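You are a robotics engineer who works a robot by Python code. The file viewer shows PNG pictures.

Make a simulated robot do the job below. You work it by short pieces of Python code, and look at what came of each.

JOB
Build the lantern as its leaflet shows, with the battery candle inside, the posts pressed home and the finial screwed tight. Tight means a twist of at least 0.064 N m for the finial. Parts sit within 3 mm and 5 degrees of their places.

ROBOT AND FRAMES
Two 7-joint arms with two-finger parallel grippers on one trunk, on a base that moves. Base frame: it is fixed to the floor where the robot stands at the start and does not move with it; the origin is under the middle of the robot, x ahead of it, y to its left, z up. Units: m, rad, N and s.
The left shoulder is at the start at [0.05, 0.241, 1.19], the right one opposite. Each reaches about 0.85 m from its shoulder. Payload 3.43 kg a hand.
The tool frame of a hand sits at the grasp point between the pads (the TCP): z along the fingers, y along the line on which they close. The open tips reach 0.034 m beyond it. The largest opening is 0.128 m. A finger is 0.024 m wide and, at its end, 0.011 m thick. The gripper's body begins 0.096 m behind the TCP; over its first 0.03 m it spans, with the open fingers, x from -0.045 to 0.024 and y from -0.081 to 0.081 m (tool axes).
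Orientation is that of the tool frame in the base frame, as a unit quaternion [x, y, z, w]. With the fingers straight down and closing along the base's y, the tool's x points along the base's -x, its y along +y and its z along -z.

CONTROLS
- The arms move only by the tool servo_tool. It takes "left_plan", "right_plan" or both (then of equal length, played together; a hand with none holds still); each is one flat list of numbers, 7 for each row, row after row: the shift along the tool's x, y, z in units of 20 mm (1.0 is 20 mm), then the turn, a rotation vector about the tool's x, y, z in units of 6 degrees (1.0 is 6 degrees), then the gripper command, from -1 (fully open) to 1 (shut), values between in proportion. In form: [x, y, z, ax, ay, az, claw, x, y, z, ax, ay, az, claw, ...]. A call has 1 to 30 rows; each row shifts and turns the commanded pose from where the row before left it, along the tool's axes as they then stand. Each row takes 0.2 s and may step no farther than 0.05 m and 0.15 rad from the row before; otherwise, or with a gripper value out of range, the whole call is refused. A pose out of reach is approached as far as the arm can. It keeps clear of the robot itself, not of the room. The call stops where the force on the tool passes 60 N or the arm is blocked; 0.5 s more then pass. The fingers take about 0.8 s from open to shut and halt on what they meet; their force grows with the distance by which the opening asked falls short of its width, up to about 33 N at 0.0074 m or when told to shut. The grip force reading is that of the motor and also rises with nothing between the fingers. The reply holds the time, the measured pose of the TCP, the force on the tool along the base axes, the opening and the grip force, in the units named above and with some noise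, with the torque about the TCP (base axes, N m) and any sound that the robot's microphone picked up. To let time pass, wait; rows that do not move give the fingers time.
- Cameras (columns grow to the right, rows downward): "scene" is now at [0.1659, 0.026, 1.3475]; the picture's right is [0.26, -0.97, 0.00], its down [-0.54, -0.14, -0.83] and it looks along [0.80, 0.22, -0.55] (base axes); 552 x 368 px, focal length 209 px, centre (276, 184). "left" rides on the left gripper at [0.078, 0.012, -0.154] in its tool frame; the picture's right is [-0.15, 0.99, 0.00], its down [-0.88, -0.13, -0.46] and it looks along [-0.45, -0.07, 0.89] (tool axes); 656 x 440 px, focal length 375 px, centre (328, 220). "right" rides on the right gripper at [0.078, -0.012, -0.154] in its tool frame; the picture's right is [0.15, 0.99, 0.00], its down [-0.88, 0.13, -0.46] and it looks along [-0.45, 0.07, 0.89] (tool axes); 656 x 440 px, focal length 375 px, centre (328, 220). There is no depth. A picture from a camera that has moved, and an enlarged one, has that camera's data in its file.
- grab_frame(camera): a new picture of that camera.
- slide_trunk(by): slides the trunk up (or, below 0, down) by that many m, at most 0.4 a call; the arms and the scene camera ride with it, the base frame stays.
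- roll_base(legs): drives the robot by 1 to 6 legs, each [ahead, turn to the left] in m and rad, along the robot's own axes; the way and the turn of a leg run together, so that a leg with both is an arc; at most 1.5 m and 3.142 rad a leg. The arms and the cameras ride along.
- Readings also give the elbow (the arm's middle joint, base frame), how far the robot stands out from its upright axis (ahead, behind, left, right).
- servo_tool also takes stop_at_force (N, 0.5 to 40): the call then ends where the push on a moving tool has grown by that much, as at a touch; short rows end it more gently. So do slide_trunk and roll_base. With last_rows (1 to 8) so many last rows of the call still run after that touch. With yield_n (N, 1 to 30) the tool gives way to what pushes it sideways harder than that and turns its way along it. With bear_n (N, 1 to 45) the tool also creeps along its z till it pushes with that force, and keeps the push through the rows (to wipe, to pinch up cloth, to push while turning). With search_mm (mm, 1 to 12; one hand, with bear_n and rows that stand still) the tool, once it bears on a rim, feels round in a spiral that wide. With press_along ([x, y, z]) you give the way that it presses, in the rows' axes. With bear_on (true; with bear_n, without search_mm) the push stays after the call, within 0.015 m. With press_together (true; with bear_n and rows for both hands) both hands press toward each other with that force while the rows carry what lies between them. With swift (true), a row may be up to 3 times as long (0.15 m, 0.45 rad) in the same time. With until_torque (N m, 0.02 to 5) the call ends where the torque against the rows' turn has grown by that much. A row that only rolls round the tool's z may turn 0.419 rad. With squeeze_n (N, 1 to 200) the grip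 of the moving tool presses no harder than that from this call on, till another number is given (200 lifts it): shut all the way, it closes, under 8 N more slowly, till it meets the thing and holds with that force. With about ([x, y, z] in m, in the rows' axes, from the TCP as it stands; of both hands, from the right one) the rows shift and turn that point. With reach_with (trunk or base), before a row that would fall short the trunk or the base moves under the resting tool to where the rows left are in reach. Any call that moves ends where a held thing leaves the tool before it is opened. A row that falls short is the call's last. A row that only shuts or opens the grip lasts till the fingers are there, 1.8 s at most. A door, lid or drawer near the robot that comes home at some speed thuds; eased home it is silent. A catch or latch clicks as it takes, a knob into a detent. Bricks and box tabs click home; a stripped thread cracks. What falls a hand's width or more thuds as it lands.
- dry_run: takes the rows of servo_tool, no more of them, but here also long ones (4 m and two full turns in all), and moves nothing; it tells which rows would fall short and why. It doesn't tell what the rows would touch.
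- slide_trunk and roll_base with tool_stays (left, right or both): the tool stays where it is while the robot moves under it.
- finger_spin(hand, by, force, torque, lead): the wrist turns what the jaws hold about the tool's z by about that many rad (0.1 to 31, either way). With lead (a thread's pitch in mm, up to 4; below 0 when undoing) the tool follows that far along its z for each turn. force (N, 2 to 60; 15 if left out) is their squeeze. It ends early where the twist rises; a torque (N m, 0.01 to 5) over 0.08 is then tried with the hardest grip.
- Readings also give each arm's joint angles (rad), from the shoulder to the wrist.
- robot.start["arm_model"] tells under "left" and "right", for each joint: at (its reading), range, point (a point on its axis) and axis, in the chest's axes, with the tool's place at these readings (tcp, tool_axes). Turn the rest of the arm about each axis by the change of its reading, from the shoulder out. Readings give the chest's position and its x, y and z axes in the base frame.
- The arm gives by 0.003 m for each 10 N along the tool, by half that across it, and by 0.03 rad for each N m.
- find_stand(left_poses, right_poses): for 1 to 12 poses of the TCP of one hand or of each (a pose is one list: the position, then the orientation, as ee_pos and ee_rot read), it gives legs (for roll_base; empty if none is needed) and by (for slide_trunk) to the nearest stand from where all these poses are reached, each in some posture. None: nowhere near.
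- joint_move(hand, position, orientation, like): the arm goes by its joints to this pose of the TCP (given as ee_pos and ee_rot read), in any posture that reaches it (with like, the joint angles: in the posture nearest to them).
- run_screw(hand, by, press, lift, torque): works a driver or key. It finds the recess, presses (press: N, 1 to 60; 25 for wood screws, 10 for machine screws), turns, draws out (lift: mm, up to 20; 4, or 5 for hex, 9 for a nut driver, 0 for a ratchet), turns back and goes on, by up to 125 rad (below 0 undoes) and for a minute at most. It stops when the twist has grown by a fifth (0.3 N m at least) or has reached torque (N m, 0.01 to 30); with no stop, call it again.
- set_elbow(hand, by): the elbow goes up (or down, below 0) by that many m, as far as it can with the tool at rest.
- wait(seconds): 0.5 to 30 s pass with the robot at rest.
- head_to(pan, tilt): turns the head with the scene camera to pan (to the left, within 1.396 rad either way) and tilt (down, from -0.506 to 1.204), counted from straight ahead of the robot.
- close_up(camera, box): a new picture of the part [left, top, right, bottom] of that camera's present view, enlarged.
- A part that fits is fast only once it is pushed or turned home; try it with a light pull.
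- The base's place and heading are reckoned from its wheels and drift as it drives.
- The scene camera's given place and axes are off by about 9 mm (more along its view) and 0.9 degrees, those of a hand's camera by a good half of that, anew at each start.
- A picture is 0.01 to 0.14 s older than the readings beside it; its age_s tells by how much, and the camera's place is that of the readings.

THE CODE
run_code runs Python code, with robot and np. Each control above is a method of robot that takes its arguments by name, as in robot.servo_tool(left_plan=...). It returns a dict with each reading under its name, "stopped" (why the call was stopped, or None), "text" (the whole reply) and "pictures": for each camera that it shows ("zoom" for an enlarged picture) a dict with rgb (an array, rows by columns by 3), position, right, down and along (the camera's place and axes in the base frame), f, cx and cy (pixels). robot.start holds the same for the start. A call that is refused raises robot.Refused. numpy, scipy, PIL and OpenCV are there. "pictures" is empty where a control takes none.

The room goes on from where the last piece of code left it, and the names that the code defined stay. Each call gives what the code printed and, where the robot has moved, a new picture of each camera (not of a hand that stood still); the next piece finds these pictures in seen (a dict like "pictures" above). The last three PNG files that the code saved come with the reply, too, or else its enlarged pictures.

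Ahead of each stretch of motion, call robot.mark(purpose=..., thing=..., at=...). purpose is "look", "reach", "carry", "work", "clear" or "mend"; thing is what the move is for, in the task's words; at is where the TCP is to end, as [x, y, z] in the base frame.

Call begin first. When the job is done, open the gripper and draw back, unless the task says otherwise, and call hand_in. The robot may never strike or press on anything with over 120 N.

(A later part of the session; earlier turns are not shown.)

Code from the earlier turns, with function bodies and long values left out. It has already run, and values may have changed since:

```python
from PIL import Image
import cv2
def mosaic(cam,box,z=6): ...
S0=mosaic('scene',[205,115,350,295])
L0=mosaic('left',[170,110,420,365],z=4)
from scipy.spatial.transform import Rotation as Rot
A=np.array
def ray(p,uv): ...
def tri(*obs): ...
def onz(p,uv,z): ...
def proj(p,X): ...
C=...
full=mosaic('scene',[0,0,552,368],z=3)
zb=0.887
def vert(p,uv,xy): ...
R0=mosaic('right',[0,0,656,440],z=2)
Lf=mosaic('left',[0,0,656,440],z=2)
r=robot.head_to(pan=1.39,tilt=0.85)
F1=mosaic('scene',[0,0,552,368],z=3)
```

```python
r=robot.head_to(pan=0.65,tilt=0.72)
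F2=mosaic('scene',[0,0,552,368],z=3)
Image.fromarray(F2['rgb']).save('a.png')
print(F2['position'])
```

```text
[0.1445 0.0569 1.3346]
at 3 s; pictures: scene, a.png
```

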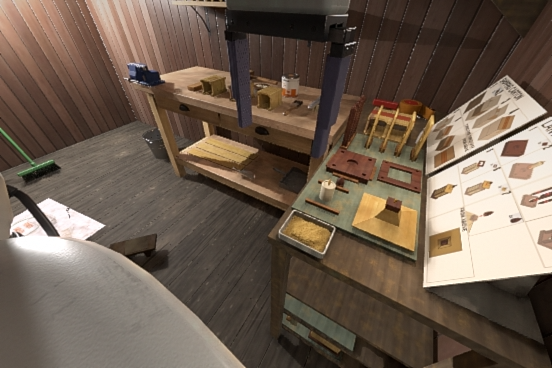

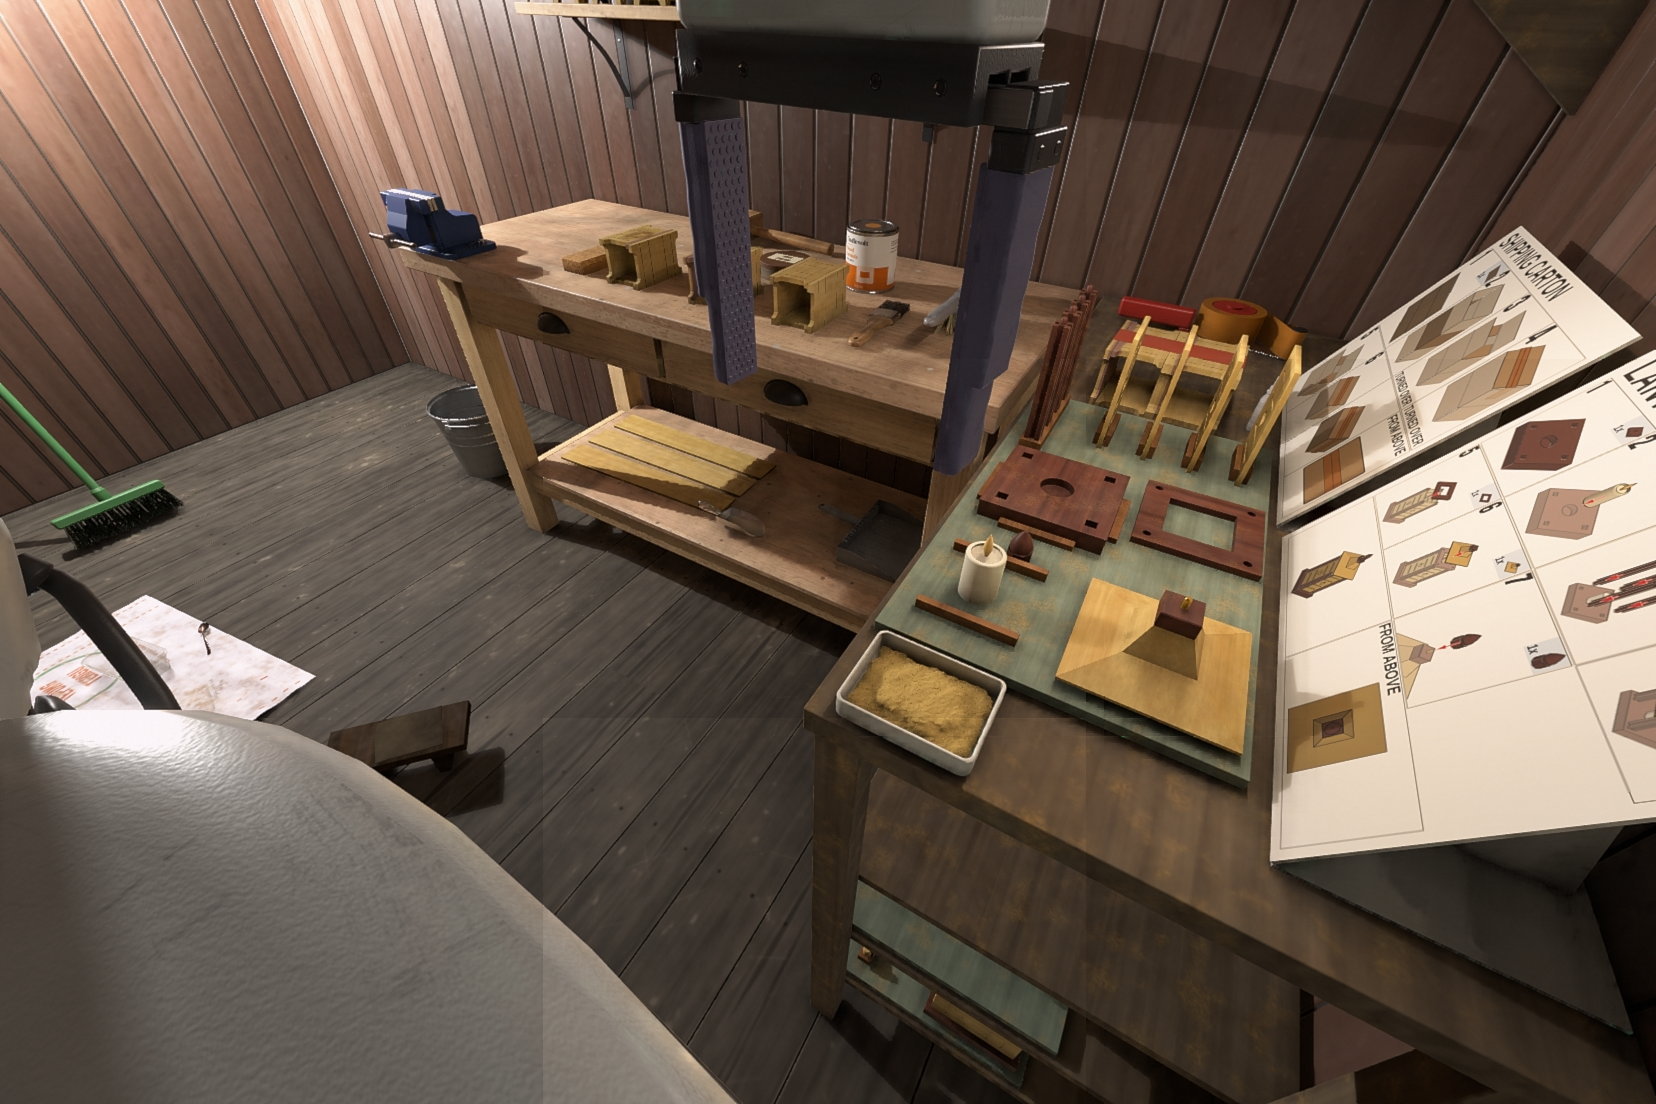

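```python
print('foot',onz(F2,(445,770),0),'tri',tri((F2,(470,701)),(full,(165,992))))
for z in (0.1,0.15,0.2):
    print(z,[onz(F2,uv,z) for uv in [(470,701),(467,745),(330,733),(375,767)]])
print('table leg',onz(F2,(812,1003),0),onz(F2,(835,1020),0),'bench leg',onz(F2,(543,533),0),onz(F2,(527,527),0))
print('bench corner',tri((F1,(1608,533)),(full,(752,498))), tri((F1,(1608,533)),(F2,(1000,420))))
print('bench leg near',onz(Lf,(795,445),0),onz(Lf,(828,436),0),'table leg',onz(Lf,(668,121),0), 'table corner',tri((Lf,(708,209)),(full,(598,857))))
print('wall',onz(R0,(528,0),0),onz(R0,(543,285),0),onz(Lf,(277,0),0),onz(Lf,(370,210),0))
AM=robot.start['arm_model']
def fk(side,q,allpts=False):
    m=AM[side];R=np.eye(3);t=np.zeros(3);pts=[];ax=[]
    for i in range(7):
        p=A(m['point'][i]);a=A(m['axis'][i]);a=a/np.linalg.norm(a)
        pts.append(R@p+t);ax.append(R@a)
        th=q[i]-m['at'][i];K=A([[0,-a[2],a[1]],[a[2],0,-a[0]],[-a[1],a[0],0]])
        Ri=np.eye(3)+np.sin(th)*K+(1-np.cos(th))*K@K
        t=t+R@(p-Ri@p);R=R@Ri
    T=R@A(m['tcp'])+t;RT=R@A(m['tool_axes']).T
    return (T,RT,A(pts),A(ax)) if allpts else (T,RT)
for s in ('left','right'):
    T,RT,pts,ax=fk(s,np.zeros(7),True);print(s,T,'\n',RT,'\n',pts,'\n',ax)
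    for e in (0.035,0.3,0.6,1.0,2.5):
        T,RT,pts,ax=fk(s,[0,0,0,e,0,0,0],True);print(e,np.linalg.norm(pts[5]-pts[1]))
```

```text
foot [0.2078 1.2195 0.    ] tri (array([0.2936, 1.0058, 0.3624]), [0.0042, 0.0042])
0.1 [array([0.3296, 1.2567, 0.1   ]), array([0.2635, 1.152 , 0.1   ]), array([0.0928, 1.4256, 0.1   ]), array([0.1155, 1.2587, 0.1   ])]
0.15 [array([0.3221, 1.2081, 0.15  ]), array([0.2587, 1.1076, 0.15  ]), array([0.0949, 1.3702, 0.15  ]), array([0.1166, 1.21  , 0.15  ])]
0.2 [array([0.3146, 1.1595, 0.2   ]), array([0.2539, 1.0633, 0.2   ]), array([0.097 , 1.3148, 0.2   ]), array([0.1178, 1.1614, 0.2   ])]
table leg [0.3711 0.2655 0.    ] [0.3761 0.2182 0.    ] bench leg [0.851  1.7951 0.    ] [0.8369 1.8662 0.    ]
bench corner (array([1.166 , 0.4469, 0.7477]), [0.0098, 0.0098]) (array([1.4885, 0.5508, 0.5636]), [0.0005, 0.0005])
bench leg near [1.0399 0.4255 0.    ] [1.0289 0.4933 0.    ] table leg [0.3956 0.2525 0.    ] table corner (array([0.3822, 0.2666, 0.8859]), [0.0013, 0.0013])
wall [ 0.1904 -0.3181  0.    ] [ 0.4672 -0.2818  0.    ] [ 0.1334 -0.3302  0.    ] [ 0.463  -0.2874  0.    ]
left [ 0.0498  0.2412 -0.8461] 
 [[-1.      0.0001 -0.0002]
 [ 0.0001  1.      0.    ]
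 [ 0.0002  0.     -1.    ]] 
 [[ 0.05    0.1767  0.    ]
 [ 0.05    0.2411  0.    ]
 [ 0.05    0.2411 -0.0931]
 [ 0.07    0.2411 -0.31  ]
 [ 0.05    0.2411 -0.406 ]
 [ 0.05    0.2412 -0.6101]
 [ 0.0499  0.2411 -0.6651]] 
 [[ 0.     -1.      0.    ]
 [ 1.      0.     -0.0001]
 [ 0.0001 -0.      1.    ]
 [ 0.     -1.     -0.    ]
 [ 0.0002 -0.      1.    ]
 [-0.0001 -1.     -0.    ]
 [ 0.0002 -0.      1.    ]]
0.035 0.6106916992911472
0.3 0.6092129347521795
0.6 0.5946627189216107
1.0 0.5545944407310804
2.5 0.23052112081614015
right [ 0.05   -0.2412 -0.846 ] 
 [[-1.      0.      0.0001]
 [ 0.      1.     -0.0001]
 [-0.0001 -0.0001 -1.    ]] 
 [[ 0.05   -0.1768  0.    ]
 [ 0.05   -0.2412  0.    ]
 [ 0.05   -0.2412 -0.093 ]
 [ 0.07   -0.2411 -0.31  ]
 [ 0.0499 -0.2412 -0.4059]
 [ 0.05   -0.2412 -0.61  ]
 [ 0.05   -0.2412 -0.665 ]] 
 [[ 0.     -1.      0.    ]
 [-1.      0.     -0.    ]
 [-0.     -0.     -1.    ]
 [-0.     -1.      0.    ]
 [ 0.0001 -0.0001 -1.    ]
 [-0.     -1.      0.0001]
 [ 0.0001 -0.0001 -1.    ]]
0.035 0.6105891000957172
0.3 0.6091087219359712
0.6 0.594558863025997
1.0 0.554494641660791
2.5 0.23046802791847887
at 3 s; pictures: none, as the robot has not moved
```

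```python
ST=dict(r)
def upd(r,show=True,side='left'):
    global ST
    ST=r
    if show:
        print('t',r['clock'],'stop',r['stopped'],'pos',A(r[side+'_ee_pos']),'F',r[side+'_wrist_force'],'M',r[side+'_moment'],'w',r[side+'_gripper_width'],'gf',r[side+'_grasp_force'])
        print('  q',r[side+'_joint angles'],'elbow',r[side+'_elbow'])
        known=('clock','left_','right_','trunk travel','robot x','stands out','chest ','head pan')
        for ln in r['text'].split('\n'):
            if not ln.startswith(known) or 'mean' in ln and ln.startswith(side): print('  >',ln)
    return r
def pose(side='left'):
    return A(ST[side+'_ee_pos']),Rot.from_quat(ST[side+'_ee_rot'])
def gcmd(w): return float(np.clip(1-2*w/0.128,-1,1))
def rows_from(p0,R0,seq):
    out=[];p,R=p0,R0
    for pn,Rn,w in seq:
        d=R.inv().apply(pn-p)/0.02;a=(R.inv()*Rn).as_rotvec()/np.radians(6)
        out+= [*map(float,d),*map(float,a),gcmd(w)];p,R=pn,Rn
    return out
q0=A(ST['right_joint angles']);q1=q0.copy();q1[3]=1.2;q1[5]=-1.6
T0,R0_=fk('right',q0);seq=[]
for s in np.linspace(0,1,13)[1:]:
    s=s*s*(3-2*s);T,R=fk('right',q0+s*(q1-q0));seq.append((T,Rot.from_matrix(R),0.128))
tuck=rows_from(T0,Rot.from_matrix(R0_),seq)
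T,R,pts,ax=fk('right',q1,True);print(T+A(ST['chest position']),pts+A(ST['chest position']))
print(np.abs(A(tuck).reshape(-1,7)).max(0))
print(robot.dry_run(right_plan=tuck)['text'])
z=robot.close_up(camera='right',box=[546,0,656,74])
```

```text
[ 0.1133 -0.2424  0.5089] [[ 0.0498 -0.1773  1.1905]
 [ 0.0498 -0.2417  1.1905]
 [ 0.0325 -0.251   1.0996]
 [ 0.0109 -0.2674  0.8834]
 [ 0.0781 -0.2502  0.8141]
 [ 0.2429 -0.2051  0.7026]
 [ 0.2127 -0.2138  0.6574]]
[0.8401 0.3218 1.3888 0.2117 0.6877 0.0396 1.    ]
right hand would fall short: row 7, 8, 9, 10, 11, 12 (row 7: the arm would meet the robot's body; short by 0.008 m and 0.017 rad; no clear posture reaches the last pose from here; it does with the base -0.2 m ahead and 0.0 to the left and the trunk moved by -0.15; with reach_with the robot looks for a place from which the rows are in reach)
at 3 s; pictures: scene, 104_zoom.png
```

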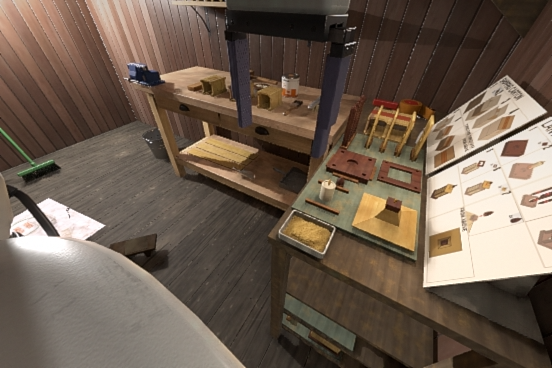

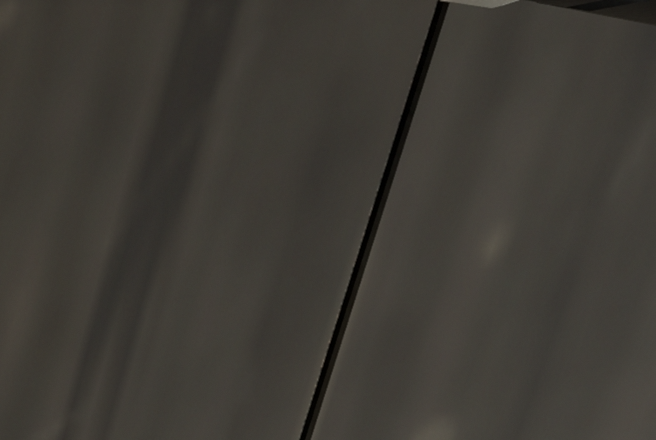

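```python
RD=Rot.from_quat([0,1,0,0])
def line(side,p1,R1,w,n):
    p0,R0=pose(side);seq=[]
    for s in np.linspace(0,1,n+1)[1:]:
        seq.append((p0+(A(p1)-p0)*s,R0*Rot.from_rotvec((R0.inv()*R1).as_rotvec()*s),w))
    return rows_from(p0,R0,seq)
for p1,yaw,pit,w in [((0.2,-0.2,0.62),0,0,0.128),((0.2,-0.2,0.62),0,0,0.02),((0.2,-0.21,0.5),0,0,0.02),((0.1,-0.22,0.4),0,0,0.02),((0.1,-0.22,0.5),0,30,0.02),((0.1,-0.24,0.4),60,0,0.02),((0.1,-0.24,0.4),-60,0,0.02),((0.2,-0.2,0.4),0,0,0.02),((0.06,-0.35,0.37),0,0,0.02)]:
    R1=Rot.from_euler('z',yaw,degrees=True)*Rot.from_euler('y',pit,degrees=True)*RD
    print(p1,yaw,pit,w,robot.dry_run(right_plan=line('right',p1,R1,w,10))['text'][:150])
```

```text
(0.2, -0.2, 0.62) 0 0 0.128 every row is in reach
(0.2, -0.2, 0.62) 0 0 0.02 every row is in reach
(0.2, -0.21, 0.5) 0 0 0.02 every row is in reach
(0.1, -0.22, 0.4) 0 0 0.02 right hand would fall short: row 5, 6, 7, 8, 9, 10 (row 5: the arm would meet the robot's body; short by 0.004 m and 0.0 rad; no clear posture reaches
(0.1, -0.22, 0.5) 0 30 0.02 right hand would fall short: row 7, 8, 9, 10 (row 7: the arm would meet the robot's body; short by 0.016 m and 0.035 rad; no clear posture reaches the
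(0.1, -0.24, 0.4) 60 0 0.02 right hand would fall short: row 5, 6, 7, 8, 9, 10 (row 5: the arm would meet the robot's body; short by 0.024 m and 0.07 rad; no clear posture reache
(0.1, -0.24, 0.4) -60 0 0.02 right hand would fall short: row 5, 6, 7, 8, 9, 10 (row 5: the arm would meet the robot's body; short by 0.004 m and 0.017 rad; no clear posture reach
(0.2, -0.2, 0.4) 0 0 0.02 right hand would fall short: row 7, 8, 9, 10 (row 7: the arm would meet the robot's body; short by 0.014 m and 0.0 rad; no clear posture reaches the l
(0.06, -0.35, 0.37) 0 0 0.02 right hand would fall short: row 5, 6, 7, 8, 9, 10 (row 5: the arm would meet the robot's body; short by 0.04 m and 0.0 rad; no clear posture reaches
at 3 s; pictures: scene
```

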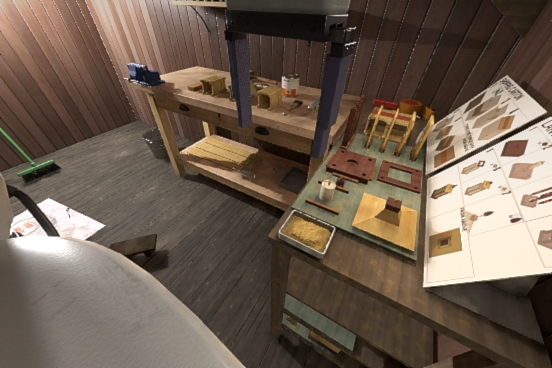

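```python
from scipy.interpolate import PchipInterpolator
from scipy.ndimage import gaussian_filter1d
def path(p0,R0,w0,wps,vmax=0.036,amax=0.12,blend=0.02,nmin=2):
    # wps: list of (pos,Rot,width); smooth corner-cut path, eased in and out
    P=[A(p0)]+[A(w[0],float) for w in wps];Rs=[R0]+[w[1] for w in wps];W=[w0]+[w[2] for w in wps]
    Q=[Rs[0].as_quat()]
    for R in Rs[1:]:
        q=R.as_quat();Q.append(q if q@Q[-1]>0 else -q)
    seg=[max(np.linalg.norm(P[i+1]-P[i])/vmax,(Rs[i].inv()*Rs[i+1]).magnitude()/amax,1e-3) for i in range(len(wps))]
    S=np.r_[0,np.cumsum(seg)];N=2000;s=np.linspace(0,S[-1],N)
    X=np.c_[A(P),A(Q)];D=np.stack([np.interp(s,S,X[:,k]) for k in range(7)],1)
    if len(wps)>1 and blend>0:
        sig=blend/vmax/S[-1]*N/2;pad=min(N-1,int(4*sig)+1)
        E=np.r_[2*D[0]-D[pad:0:-1],D,2*D[-1]-D[-2:-pad-2:-1]]
        D=gaussian_filter1d(E,sig,axis=0,mode='nearest')[pad:pad+N];D[-1]=X[-1]
    n=max(nmin,int(np.ceil(S[-1]+2.0)))
    v=np.minimum(1,np.minimum((np.arange(n)+0.8)/2.4,(n-np.arange(n)-0.4)/2.6));c=np.cumsum(v)/v.sum()
    seq=[]
    for ci in c:
        k=min(N-1,int(round(ci*(N-1))));seq.append((D[k,:3],Rot.from_quat(D[k,3:]),float(np.interp(ci*S[-1],S,W))))
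    return seq
WC={'left':0.128,'right':0.128}
def go(wps,side='left',dry=False,show=True,start=None,hold=0,kw={},**k):
    p0,R0=start if start else pose(side)
    wps=[(w[0],w[1],w[2] if len(w)>2 else WC[side]) for w in wps]
    seq=path(p0,R0,WC[side],wps,**k);seq+= [seq[-1]]*hold;rows=rows_from(p0,R0,seq)
    if len(seq)>30:
        idx=np.unique(np.round(np.linspace(0,len(seq)-1,30)).astype(int));dr=rows_from(p0,R0,[seq[i] for i in idx])
    else: dr=rows
    t=robot.dry_run(**{side+'_plan':dr})['text']
    if dry or not t.startswith('every row'):
        print('DRY',len(seq),t);return None
    for i in range(0,len(rows),210):
        r=robot.servo_tool(**{side+'_plan':rows[i:i+210]},**kw)
        if r['stopped']: break
    WC[side]=wps[-1][2]
    return upd(r,show,side)
robot.mark(purpose='clear',thing='idle right hand, from the table',at=[0.21,-0.19,0.55])
r=go([((0.21,-0.19,0.55),RD,0.02)],side='right')
print(r['stands out'],r['chest position'])
```

```text
t 5.7 stop None pos [ 0.2094 -0.192   0.5493] F [0.4, -0.7, 0.1] M [-0.01, 0.01, -0.03] w 0.0208 gf 0.1
  q [-0.408, 0.14, -0.295, 1.679, 0.002, -1.248, 0.326] elbow [-0.0542, -0.2791, 0.8996]
  > right joints allow a turn about the tool's z of: [0.349, -0.698]
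[0.421, 0.28, 0.516, 0.336] [-0.0002, -0.0005, 1.1905]
at 6 s; pictures: scene, right
```

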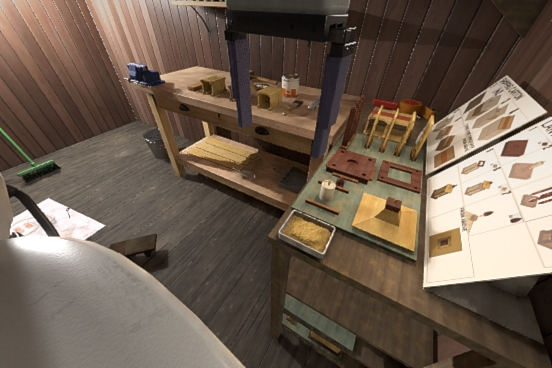

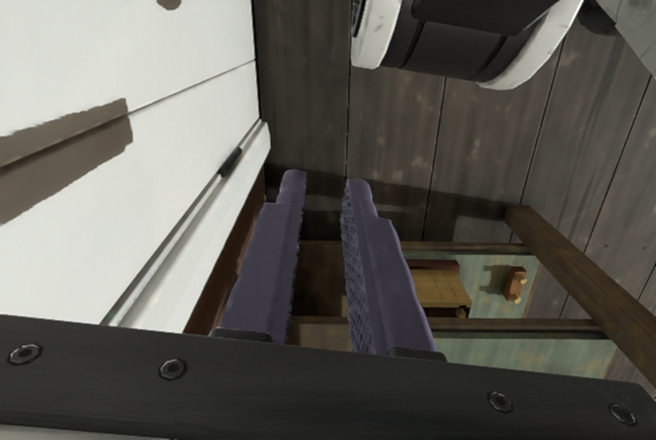

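```python
robot.mark(purpose='reach',thing='lantern parts, from the front of the table',at=[-0.21,0.555,1.208])
r=upd(robot.roll_base(legs=[[-0.18,0],[0.27,1.5]]))
print(r['robot x, y, heading'],r['stands out'],r['right_wrist_force'])
F3=mosaic('scene',[0,0,552,368],z=2)
Image.fromarray(F3['rgb']).save('a.png')
```

```text
t 10.9 stop None pos [-0.2194  0.5516  1.2093] F [0.2, 0.1, 0.9] M [0.02, 0.01, -0.02] w 0.1278 gf 0.1
  q [-0.438, 2.386, 0.948, 1.796, 2.351, -1.674, 0.824] elbow [-0.4345, 0.3494, 1.3996]
  > cut short: leg 2
[-0.0015, 0.1679, 1.535] [0.421, 0.28, 0.515, 0.337] [-0.6, 0.2, 1.2]
at 11 s; pictures: scene, right, left, a.png
```

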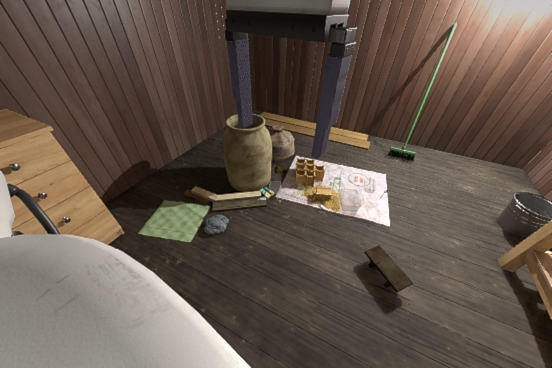

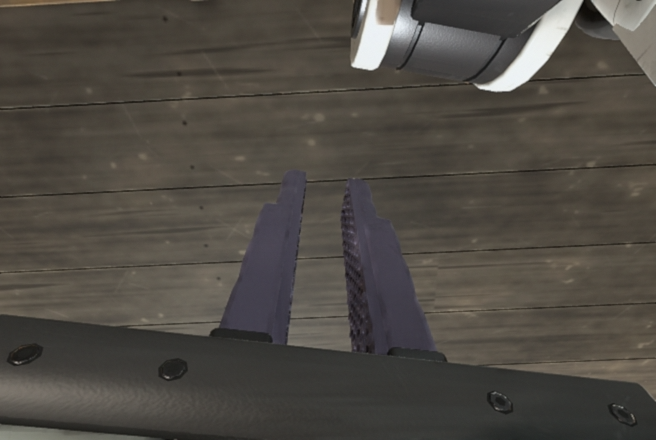

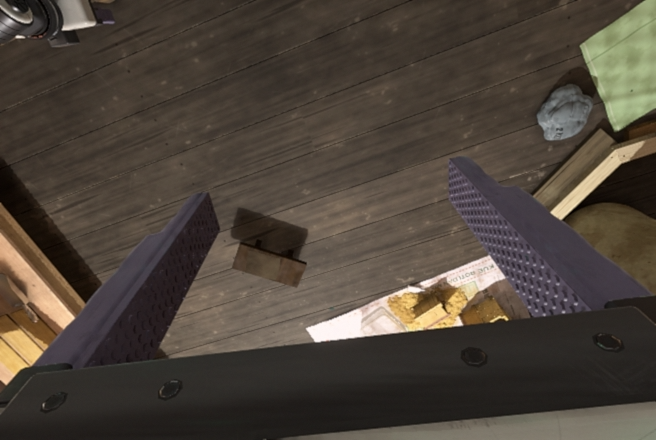

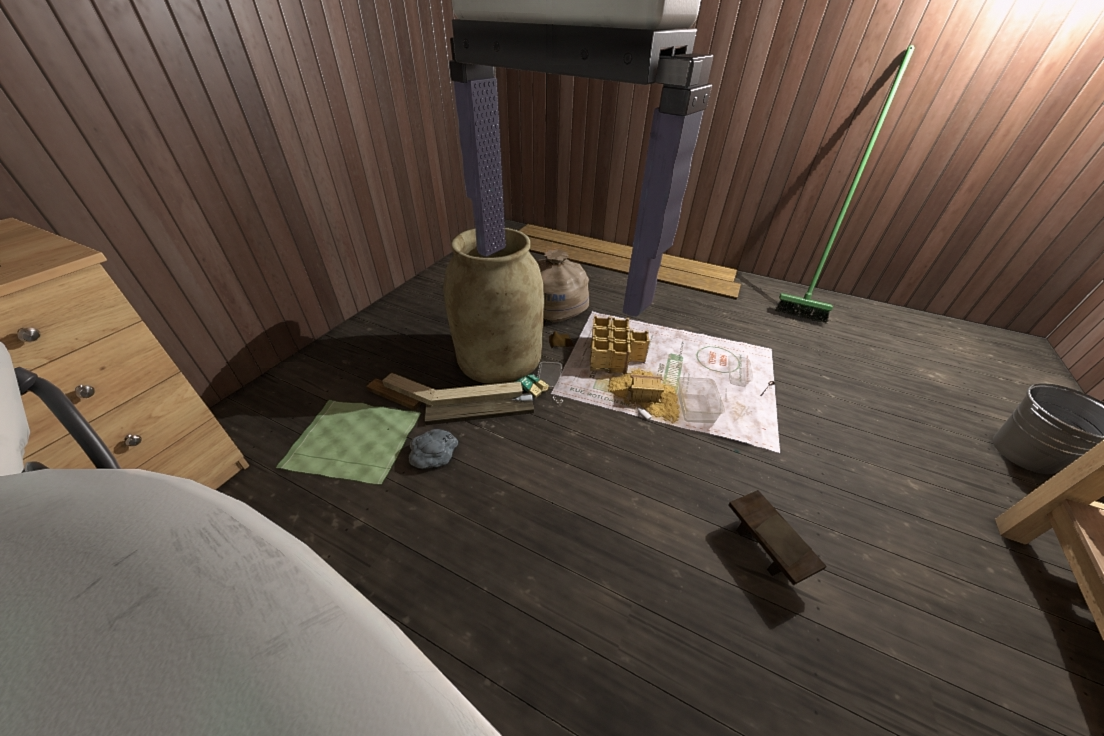

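```python
robot.mark(purpose='reach',thing='lantern parts, from the front of the table',at=[0.85,0.72,1.208])
r=upd(robot.roll_base(legs=[[0.27,0],[0.32*1.535,-1.535],[0.17*0.55,-0.55]]))
print(r['robot x, y, heading'],r['stands out'],r['right_wrist_force'])
robot.mark(purpose='look',thing='shelf over the table',at=r['left_ee_pos'])
r=upd(robot.head_to(pan=-0.3,tilt=0.4),False)
F4=mosaic('scene',[0,0,552,368],z=3)
Image.fromarray(F4['rgb']).save('a.png')
```

```text
t 18.2 stop None pos [0.8647 0.6984 1.2078] F [-0.5, -0.8, 0.4] M [-0.01, -0.02, 0.0] w 0.1278 gf 0.1
  q [-0.436, 2.386, 0.948, 1.798, 2.353, -1.674, 0.826] elbow [0.8047, 0.9921, 1.4005]
  > cut short: leg 2
[0.4244, 0.7168, -0.596] [0.421, 0.28, 0.515, 0.337] [-0.3, 0.1, 0.0]
at 20 s; pictures: scene, right, left, a.png
```

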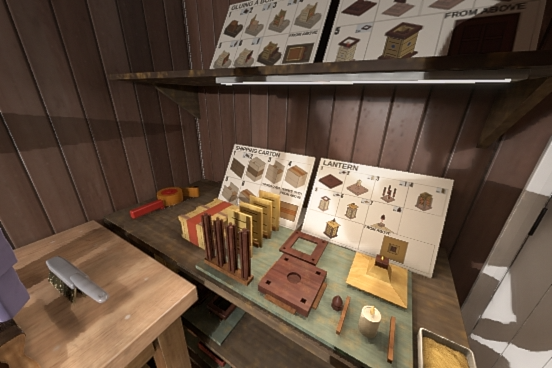

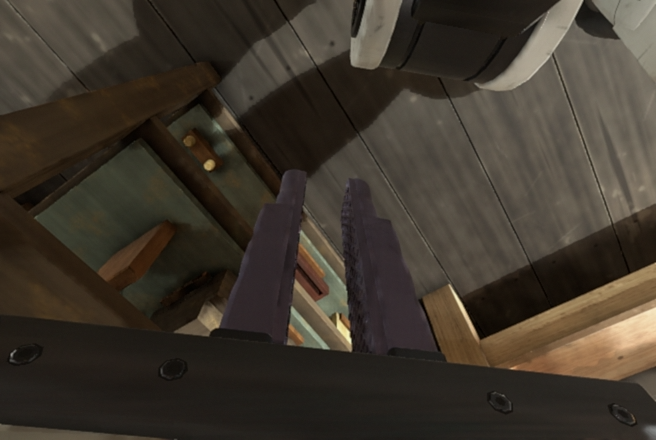

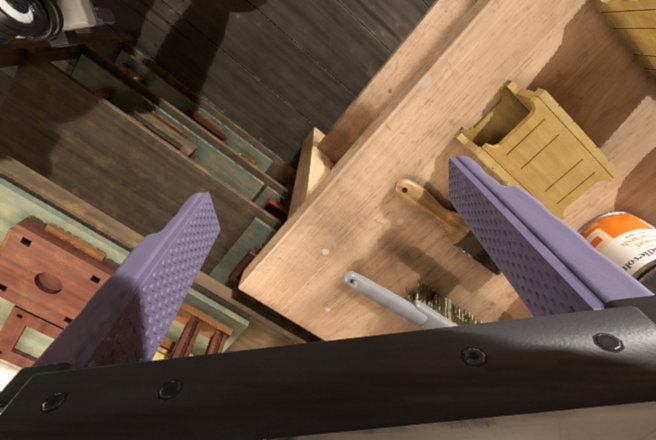

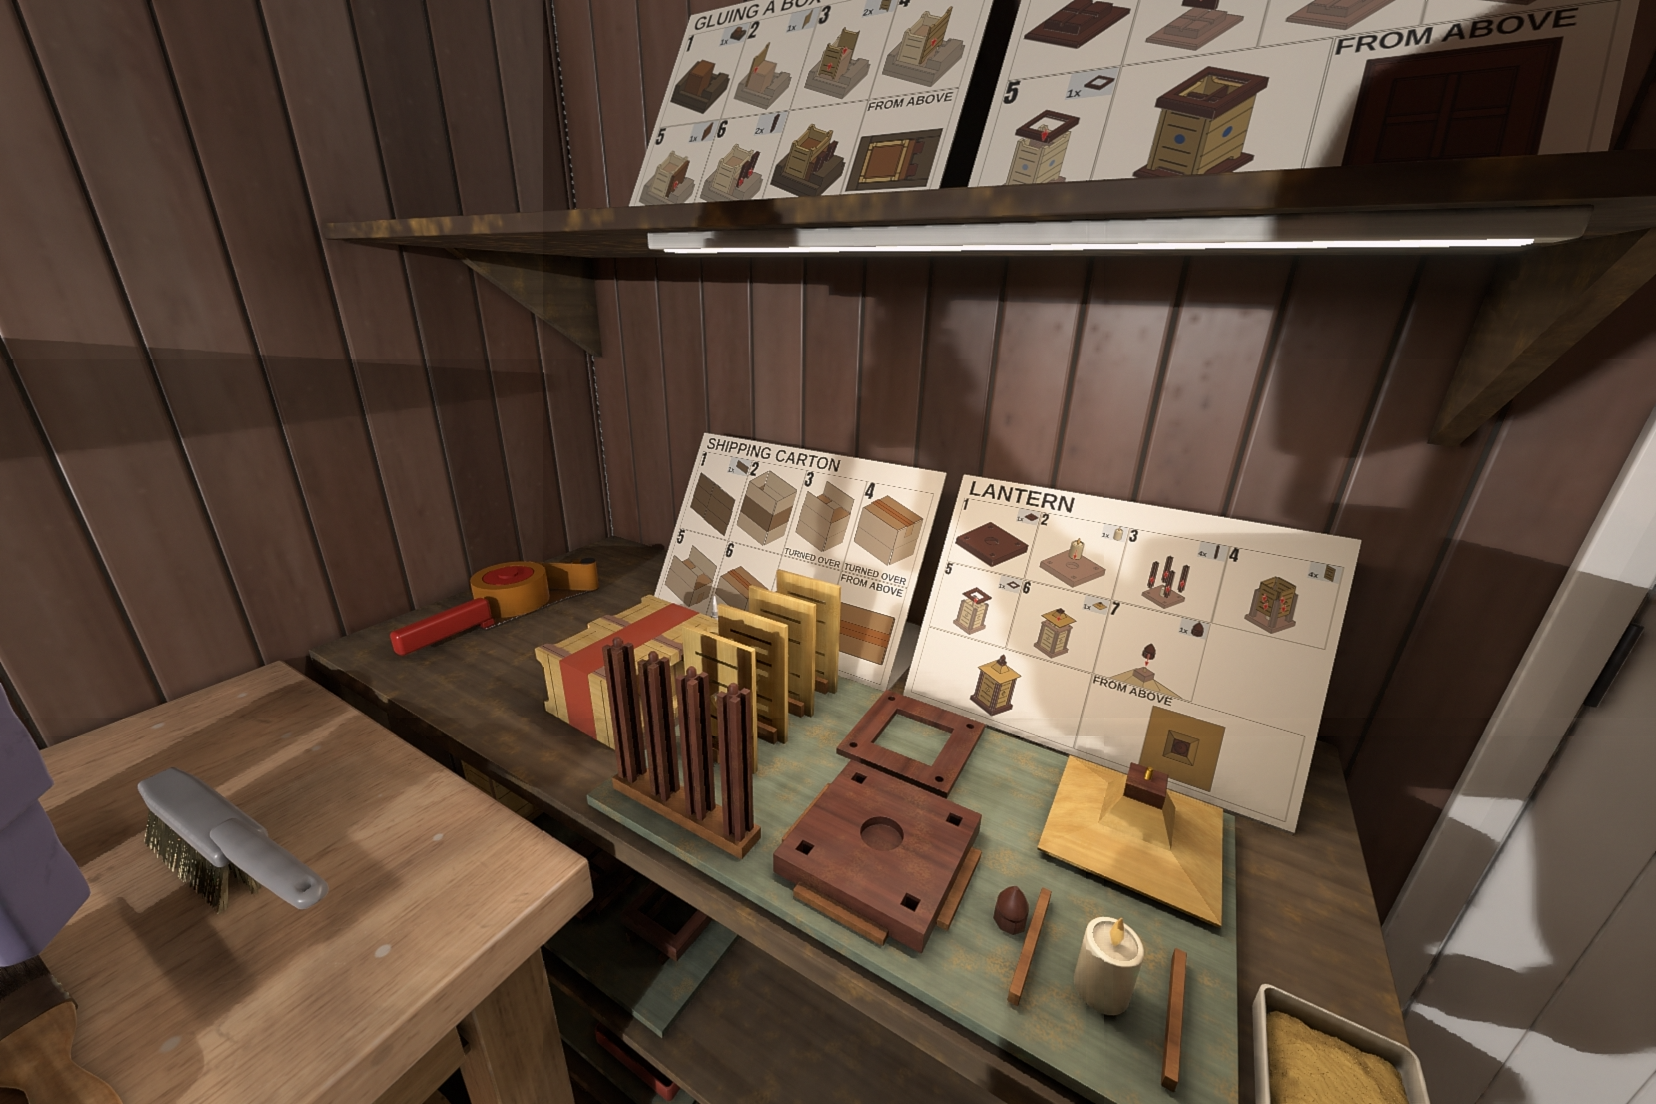

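```python
S4=mosaic('scene',[190,185,420,345])
Image.fromarray(S4['rgb']).save('a.png')
Lz=mosaic('scene',[300,155,455,245])
Image.fromarray(cv2.resize(Lz['rgb'],None,fx=2,fy=2,interpolation=cv2.INTER_CUBIC)).save('b.png')
L4=mosaic('left',[0,180,260,375],z=5)
Image.fromarray(L4['rgb']).save('c.png')
for k,a,b in [('shelf far front bottom',(905,98),(329,239)),('lamp far end',(921,91),(651,249)),('bracket tip',(1098,212),(600,358)),('leaf TL',(1184,371),(963,475)),('leaf TR',(1452,607),(1361,540)),('leaf BR',(1055,850),(1295,831)),('bench',(752,498),(588,862))]:
    print(k,*tri((full,a),(F4,b)))
for k,a,b in [('stud',(640,574),(1149,768)),('flame',(281,545),(1119,919)),('finial',(351,517),(1014,887)),('hole NL',(297,457),(911,902)),('hole FR',(483,384),(858,778)),('roofNL',(459,787),(1221,924))]:
    print(k,*tri((S0,a),(F4,b)))
for uv in [(329,239),(700,227),(1656,197),(1656,150),(1590,208),(1583,238),(1535,245),(665,253),(648,234)]:
    print(uv,ray(F4,uv))
```

```text
shelf far front bottom [1.6662 0.2754 1.4173] [0.0092, 0.0092]
lamp far end [1.1155 0.1644 1.397 ] [0.0044, 0.0044]
bracket tip [ 1.696  -0.1276  1.2282] [0.0102, 0.0102]
leaf TL [ 0.9229 -0.1722  1.1311] [0.0018, 0.0018]
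leaf TR [ 0.4958 -0.2196  1.1344] [0.0086, 0.0086]
leaf BR [ 0.4809 -0.0702  0.8689] [0.0087, 0.0087]
bench [1.0169 0.388  0.8437] [0.0019, 0.0019]
stud [0.6058 0.0494 0.9641] [0.0092, 0.0092]
flame [0.5864 0.2187 0.9595] [0.0108, 0.0108]
finial [0.6633 0.2088 0.9205] [0.0095, 0.0095]
hole NL [0.7269 0.2634 0.9065] [0.0092, 0.0092]
hole FR [0.8444 0.1745 0.9023] [0.007, 0.007]
roofNL [0.5242 0.1142 0.8935] [0.0093, 0.0093]
(329, 239) (array([0.5485, 0.5933, 1.3666]), array([ 0.9606, -0.2731,  0.0515]))
(700, 227) (array([0.5485, 0.5933, 1.3666]), array([ 0.7514, -0.6553,  0.0771]))
(1656, 197) (array([0.5485, 0.5933, 1.3666]), array([-0.1834, -0.9801,  0.0756]))
(1656, 150) (array([0.5485, 0.5933, 1.3666]), array([-0.1704, -0.9788,  0.1134]))
(1590, 208) (array([0.5485, 0.5933, 1.3666]), array([-0.1458, -0.9869,  0.0697]))
(1583, 238) (array([0.5485, 0.5933, 1.3666]), array([-0.1496, -0.9878,  0.0439]))
(1535, 245) (array([0.5485, 0.5933, 1.3666]), array([-0.1191, -0.9921,  0.039 ]))
(665, 253) (array([0.5485, 0.5933, 1.3666]), array([ 0.7854, -0.6174,  0.044 ]))
(648, 234) (array([0.5485, 0.5933, 1.3666]), array([ 0.7969, -0.6004,  0.0674]))
at 20 s; pictures: a.png, b.png, c.png
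```

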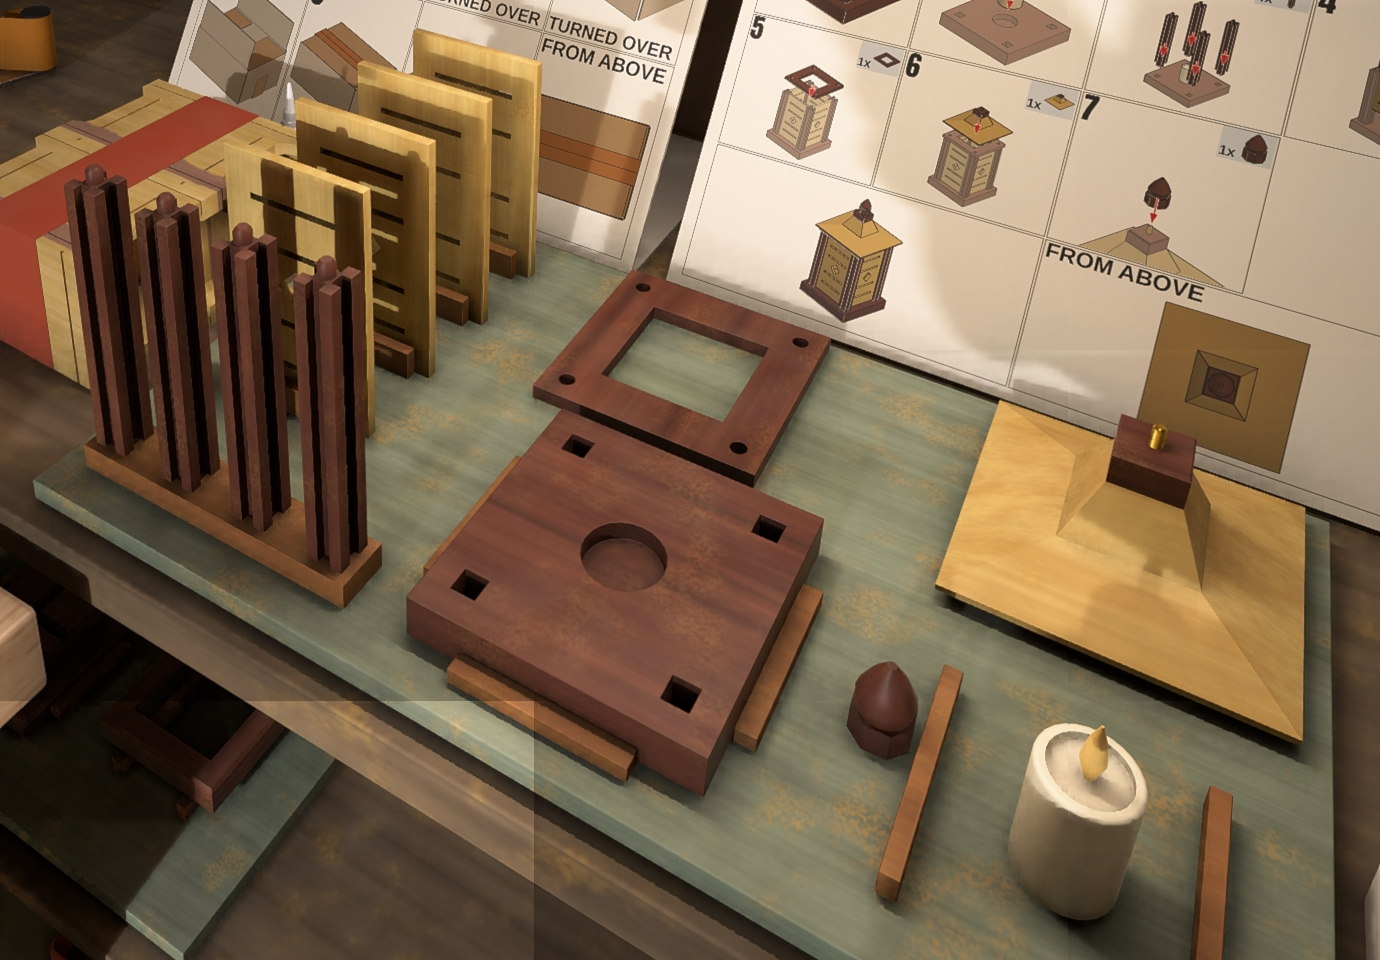

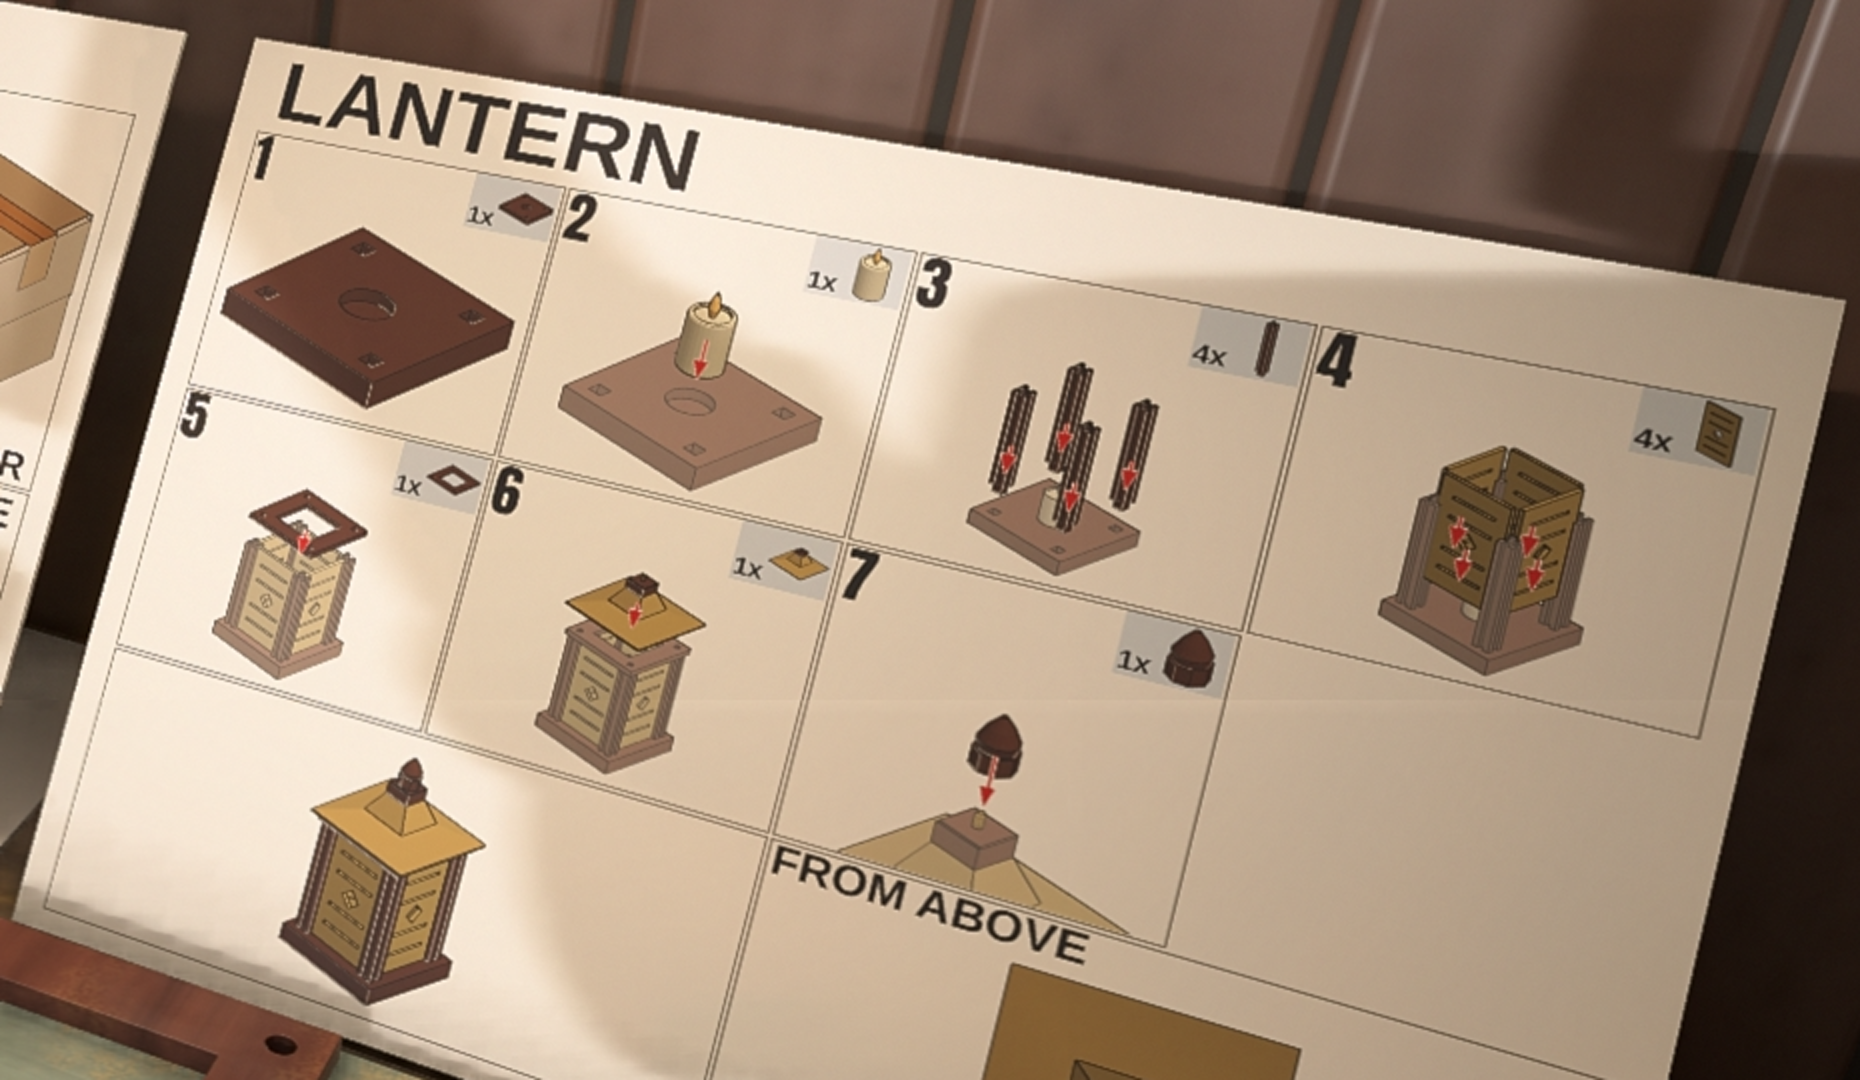

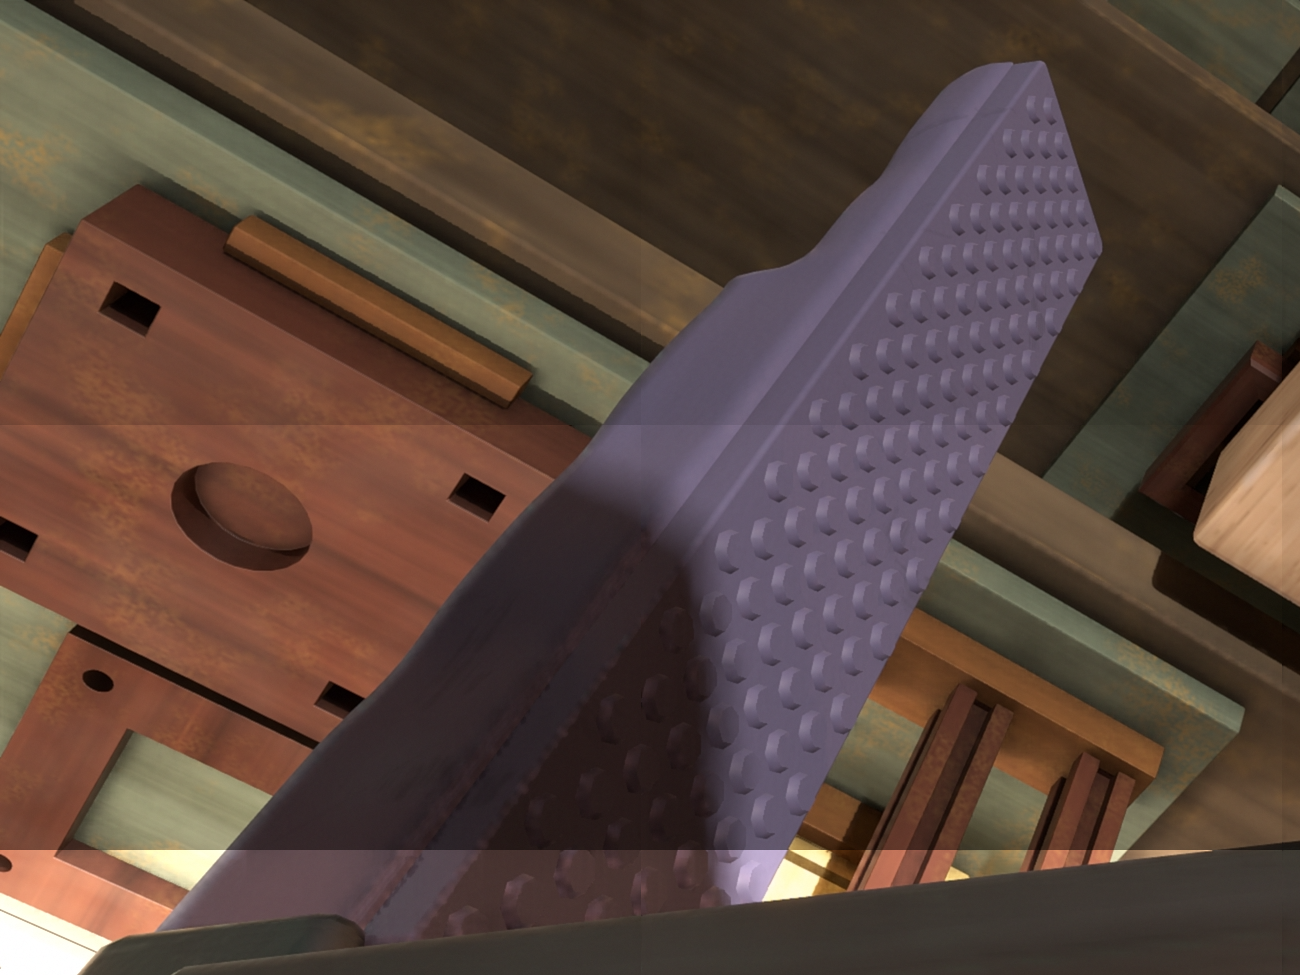

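```python
from scipy.optimize import least_squares
print('centre',onz(S4,(624,556),0.906),tri((S4,(624,556)),(L4,(242,516))))
for a,b in [((681,693),(130,309)),((469,584),(477,497)),((711,759),(82,219)),((738,447),(98,680))]: print(tri((S4,a),(L4,b)))
h=[onz(S4,uv,0.906) for uv in [(681,693),(469,584),(577,446),(768,528)]];print(h,np.degrees(np.arctan2(*(h[1]-h[0]+h[2]-h[3])[1::-1])))
def RT(psi,th): return Rot.from_euler('z',psi,degrees=True)*Rot.from_euler('y',-th,degrees=True)*RD
RNG=A(AM['left']['range'])
def ik_all(p,R,sw=np.radians(np.arange(-30,150,5))):
    # left arm, chest frame; returns list of (swivel,q,elbow,margin)
    Rm=R.as_matrix();S=A([0.05,0.2411,0]);Wc=p-0.236*Rm[:,2];d=Wc-S;D=np.linalg.norm(d)
    def wl(e): return A([0.02,0,-0.31])+Rot.from_euler('y',-e).apply([-0.02,0,-0.30])
    es=np.linspace(0.14,2.7,400);ds=np.linalg.norm(A([0.02,0,-0.31])+Rot.from_euler('y',-es[:,None]).apply([-0.02,0,-0.30]),axis=1)
    if D>ds[0] or D<ds[-1]: return []
    e=np.interp(-D,-ds,es);w=wl(e);w/=np.linalg.norm(w);Fl=np.c_[w,[0,1,0],np.cross(w,[0,1,0])]
    n=d/D;y0=np.cross([0,0,1],n);y0/=np.linalg.norm(y0);out=[]
    for s in sw:
        y=Rot.from_rotvec(n*s).apply(y0);R3=np.c_[n,y,np.cross(n,y)]@Fl.T
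        a,b,c=Rot.from_matrix(R3).as_euler('YXZ');best=None
        R4=R3@Rot.from_euler('y',-e).as_matrix();a2,b2,c2=Rot.from_matrix(R4.T@Rm@RD.as_matrix().T).as_euler('ZYZ')
        wr=lambda x:(x+np.pi)%(2*np.pi)-np.pi
        for s3 in [(-a,b,c),(wr(-a+np.pi),wr(np.pi-b),wr(c+np.pi))]:
            q=A([*s3,e,a2,-b2,c2]);m=np.min(np.minimum(q-RNG[:,0],RNG[:,1]-q))
            if best is None or m>best[3]: best=(np.degrees(s),q,S+R3@[0.02,0,-0.31],m)
        out.append(best)
    return out
POS={'candle':((-.195,.02,.95),-45,0),'cand in':((0,0,.965),-20,0),'post4':((.235,.06,1.06),0,0),'post1':((.1,.06,1.06),0,0),'hole--':((-.05,-.05,1.08),0,0),'hole-+':((-.05,.05,1.08),0,0),'hole+-':((.05,-.05,1.08),0,0),
'pan4':((.195,-.19,1.04),0,60),'pan3':((.2,-.132,1.04),0,30),'pan1':((.2,-.02,1.04),0,30),'rear hi':((0,-.05,1.22),0,60),'rear lo':((0,-.05,1.06),0,60),'side hi':((.05,0,1.22),-90,20),'side lo':((-.05,0,1.06),-90,20),'front hi':((0,.05,1.22),0,30),
'frame':((.055,-.11,.925),0,0),'frame on':((0,.05,1.1),0,0),'roof':((-.19,-.15,.97),-90,10),'roof on':((0,0,1.17),-90,10),'finial':((-.12,0,.925),-45,0),'fin on':((0,0,1.18),-45,0)}
def check(u,v,hd,zc):
    Rb=Rot.from_euler('z',hd,degrees=True);print('stand',u,v,hd,zc)
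    for k,(p,psi,th) in POS.items():
        sol=[s for s in ik_all(Rb.inv().apply(A(p)-[u,v,zc]),Rb.inv()*RT(psi,th)) if s[3]>0.05]
        if not sol: print('  ',k,'NONE');continue
        b=max(sol,key=lambda s:s[3]);print('  ',k,'sw',round(sol[0][0]),round(sol[-1][0]),'best',round(b[0]),np.round(b[1],2),'m',round(b[3],2))
check(-0.24,0.42,-90,1.19)
```

```text
centre [0.7768 0.228  0.906 ] (array([0.7745, 0.232 , 0.9178]), [0.0047, 0.0047])
(array([0.7184, 0.2744, 0.9182]), [0.0049, 0.0049])
(array([0.817 , 0.2893, 0.92  ]), [0.0039, 0.0039])
(array([0.6957, 0.2896, 0.9164]), [0.0052, 0.0052])
(array([0.775 , 0.126 , 0.9048]), [0.0055, 0.0055])
[array([0.7196, 0.2712, 0.906 ]), array([0.8221, 0.2841, 0.906 ]), array([0.8347, 0.1849, 0.906 ]), array([0.7331, 0.1721, 0.906 ])] 7.1715397670641226
stand -0.24 0.42 -90 1.19
   candle sw 65 145 best 110 [ 1.85  0.34 -1.9   1.84  1.77 -1.28  2.21] m 0.67
   cand in sw 65 130 best 100 [ 1.84  0.94 -1.87  1.97  1.69 -1.44  2.22] m 0.54
   post4 sw 75 145 best 110 [ 0.04  2.01 -0.05  1.84  1.99 -1.46  1.79] m 0.55
   post1 sw 75 140 best 100 [-0.53  1.93  0.75  2.08  1.93 -1.58  2.3 ] m 0.43
   hole-- sw 75 140 best 115 [ 2.22  0.62 -2.07  1.66  2.08 -1.46  2.44] m 0.5
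   hole-+ sw 80 135 best 120 [ 2.48  0.73 -2.21  2.06  2.16 -1.34  2.61] m 0.35
   hole+- sw 75 130 best 105 [ 2.2   0.87 -2.04  1.66  1.96 -1.57  2.26] m 0.43
   pan4 sw -30 140 best -10 [ 1.05 -0.09  0.15  0.95 -1.25 -1.72  1.17] m 0.29
   pan3 sw -30 130 best 115 [ 2.03  0.71 -2.18  1.29  1.52 -1.63  2.04] m 0.38
   pan1 sw 95 140 best 115 [-0.79  2.2   0.72  1.84  1.54 -1.64  2.26] m 0.36
   rear hi NONE
   rear lo sw 140 145 best 145 [ 2.14  0.02 -2.41  1.53  1.82 -1.86  2.66] m 0.15
   side hi sw 75 130 best 100 [-0.43  2.15  1.03  1.9   2.   -1.59  0.8 ] m 0.42
   side lo sw 70 135 best 85 [ 1.68  0.9  -1.35  2.22  1.47 -1.69  1.3 ] m 0.3
   front hi sw 130 145 best 140 [ 2.74  0.4  -2.27  1.78  2.25 -1.83  2.45] m 0.18
   frame sw 55 130 best 105 [ 1.75  0.79 -1.94  1.45  1.73 -1.35  2.19] m 0.63
   frame on sw 80 135 best 105 [ 2.38  0.95 -2.03  2.05  2.07 -1.57  2.57] m 0.43
   roof sw 40 145 best 105 [ 1.75  0.22 -1.81  1.26  1.65 -1.34  1.03] m 0.62
   roof on sw 80 130 best 105 [ 2.47  0.87 -1.98  1.88  2.04 -1.6   0.92] m 0.41
   finial sw 60 140 best 105 [ 1.76  0.57 -1.9   1.89  1.66 -1.31  2.06] m 0.63
   fin on sw 90 130 best 115 [ 2.55  0.73 -2.17  1.7   2.25 -1.63  1.55] m 0.37
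at 20 s; pictures: none, as the robot has not moved
```

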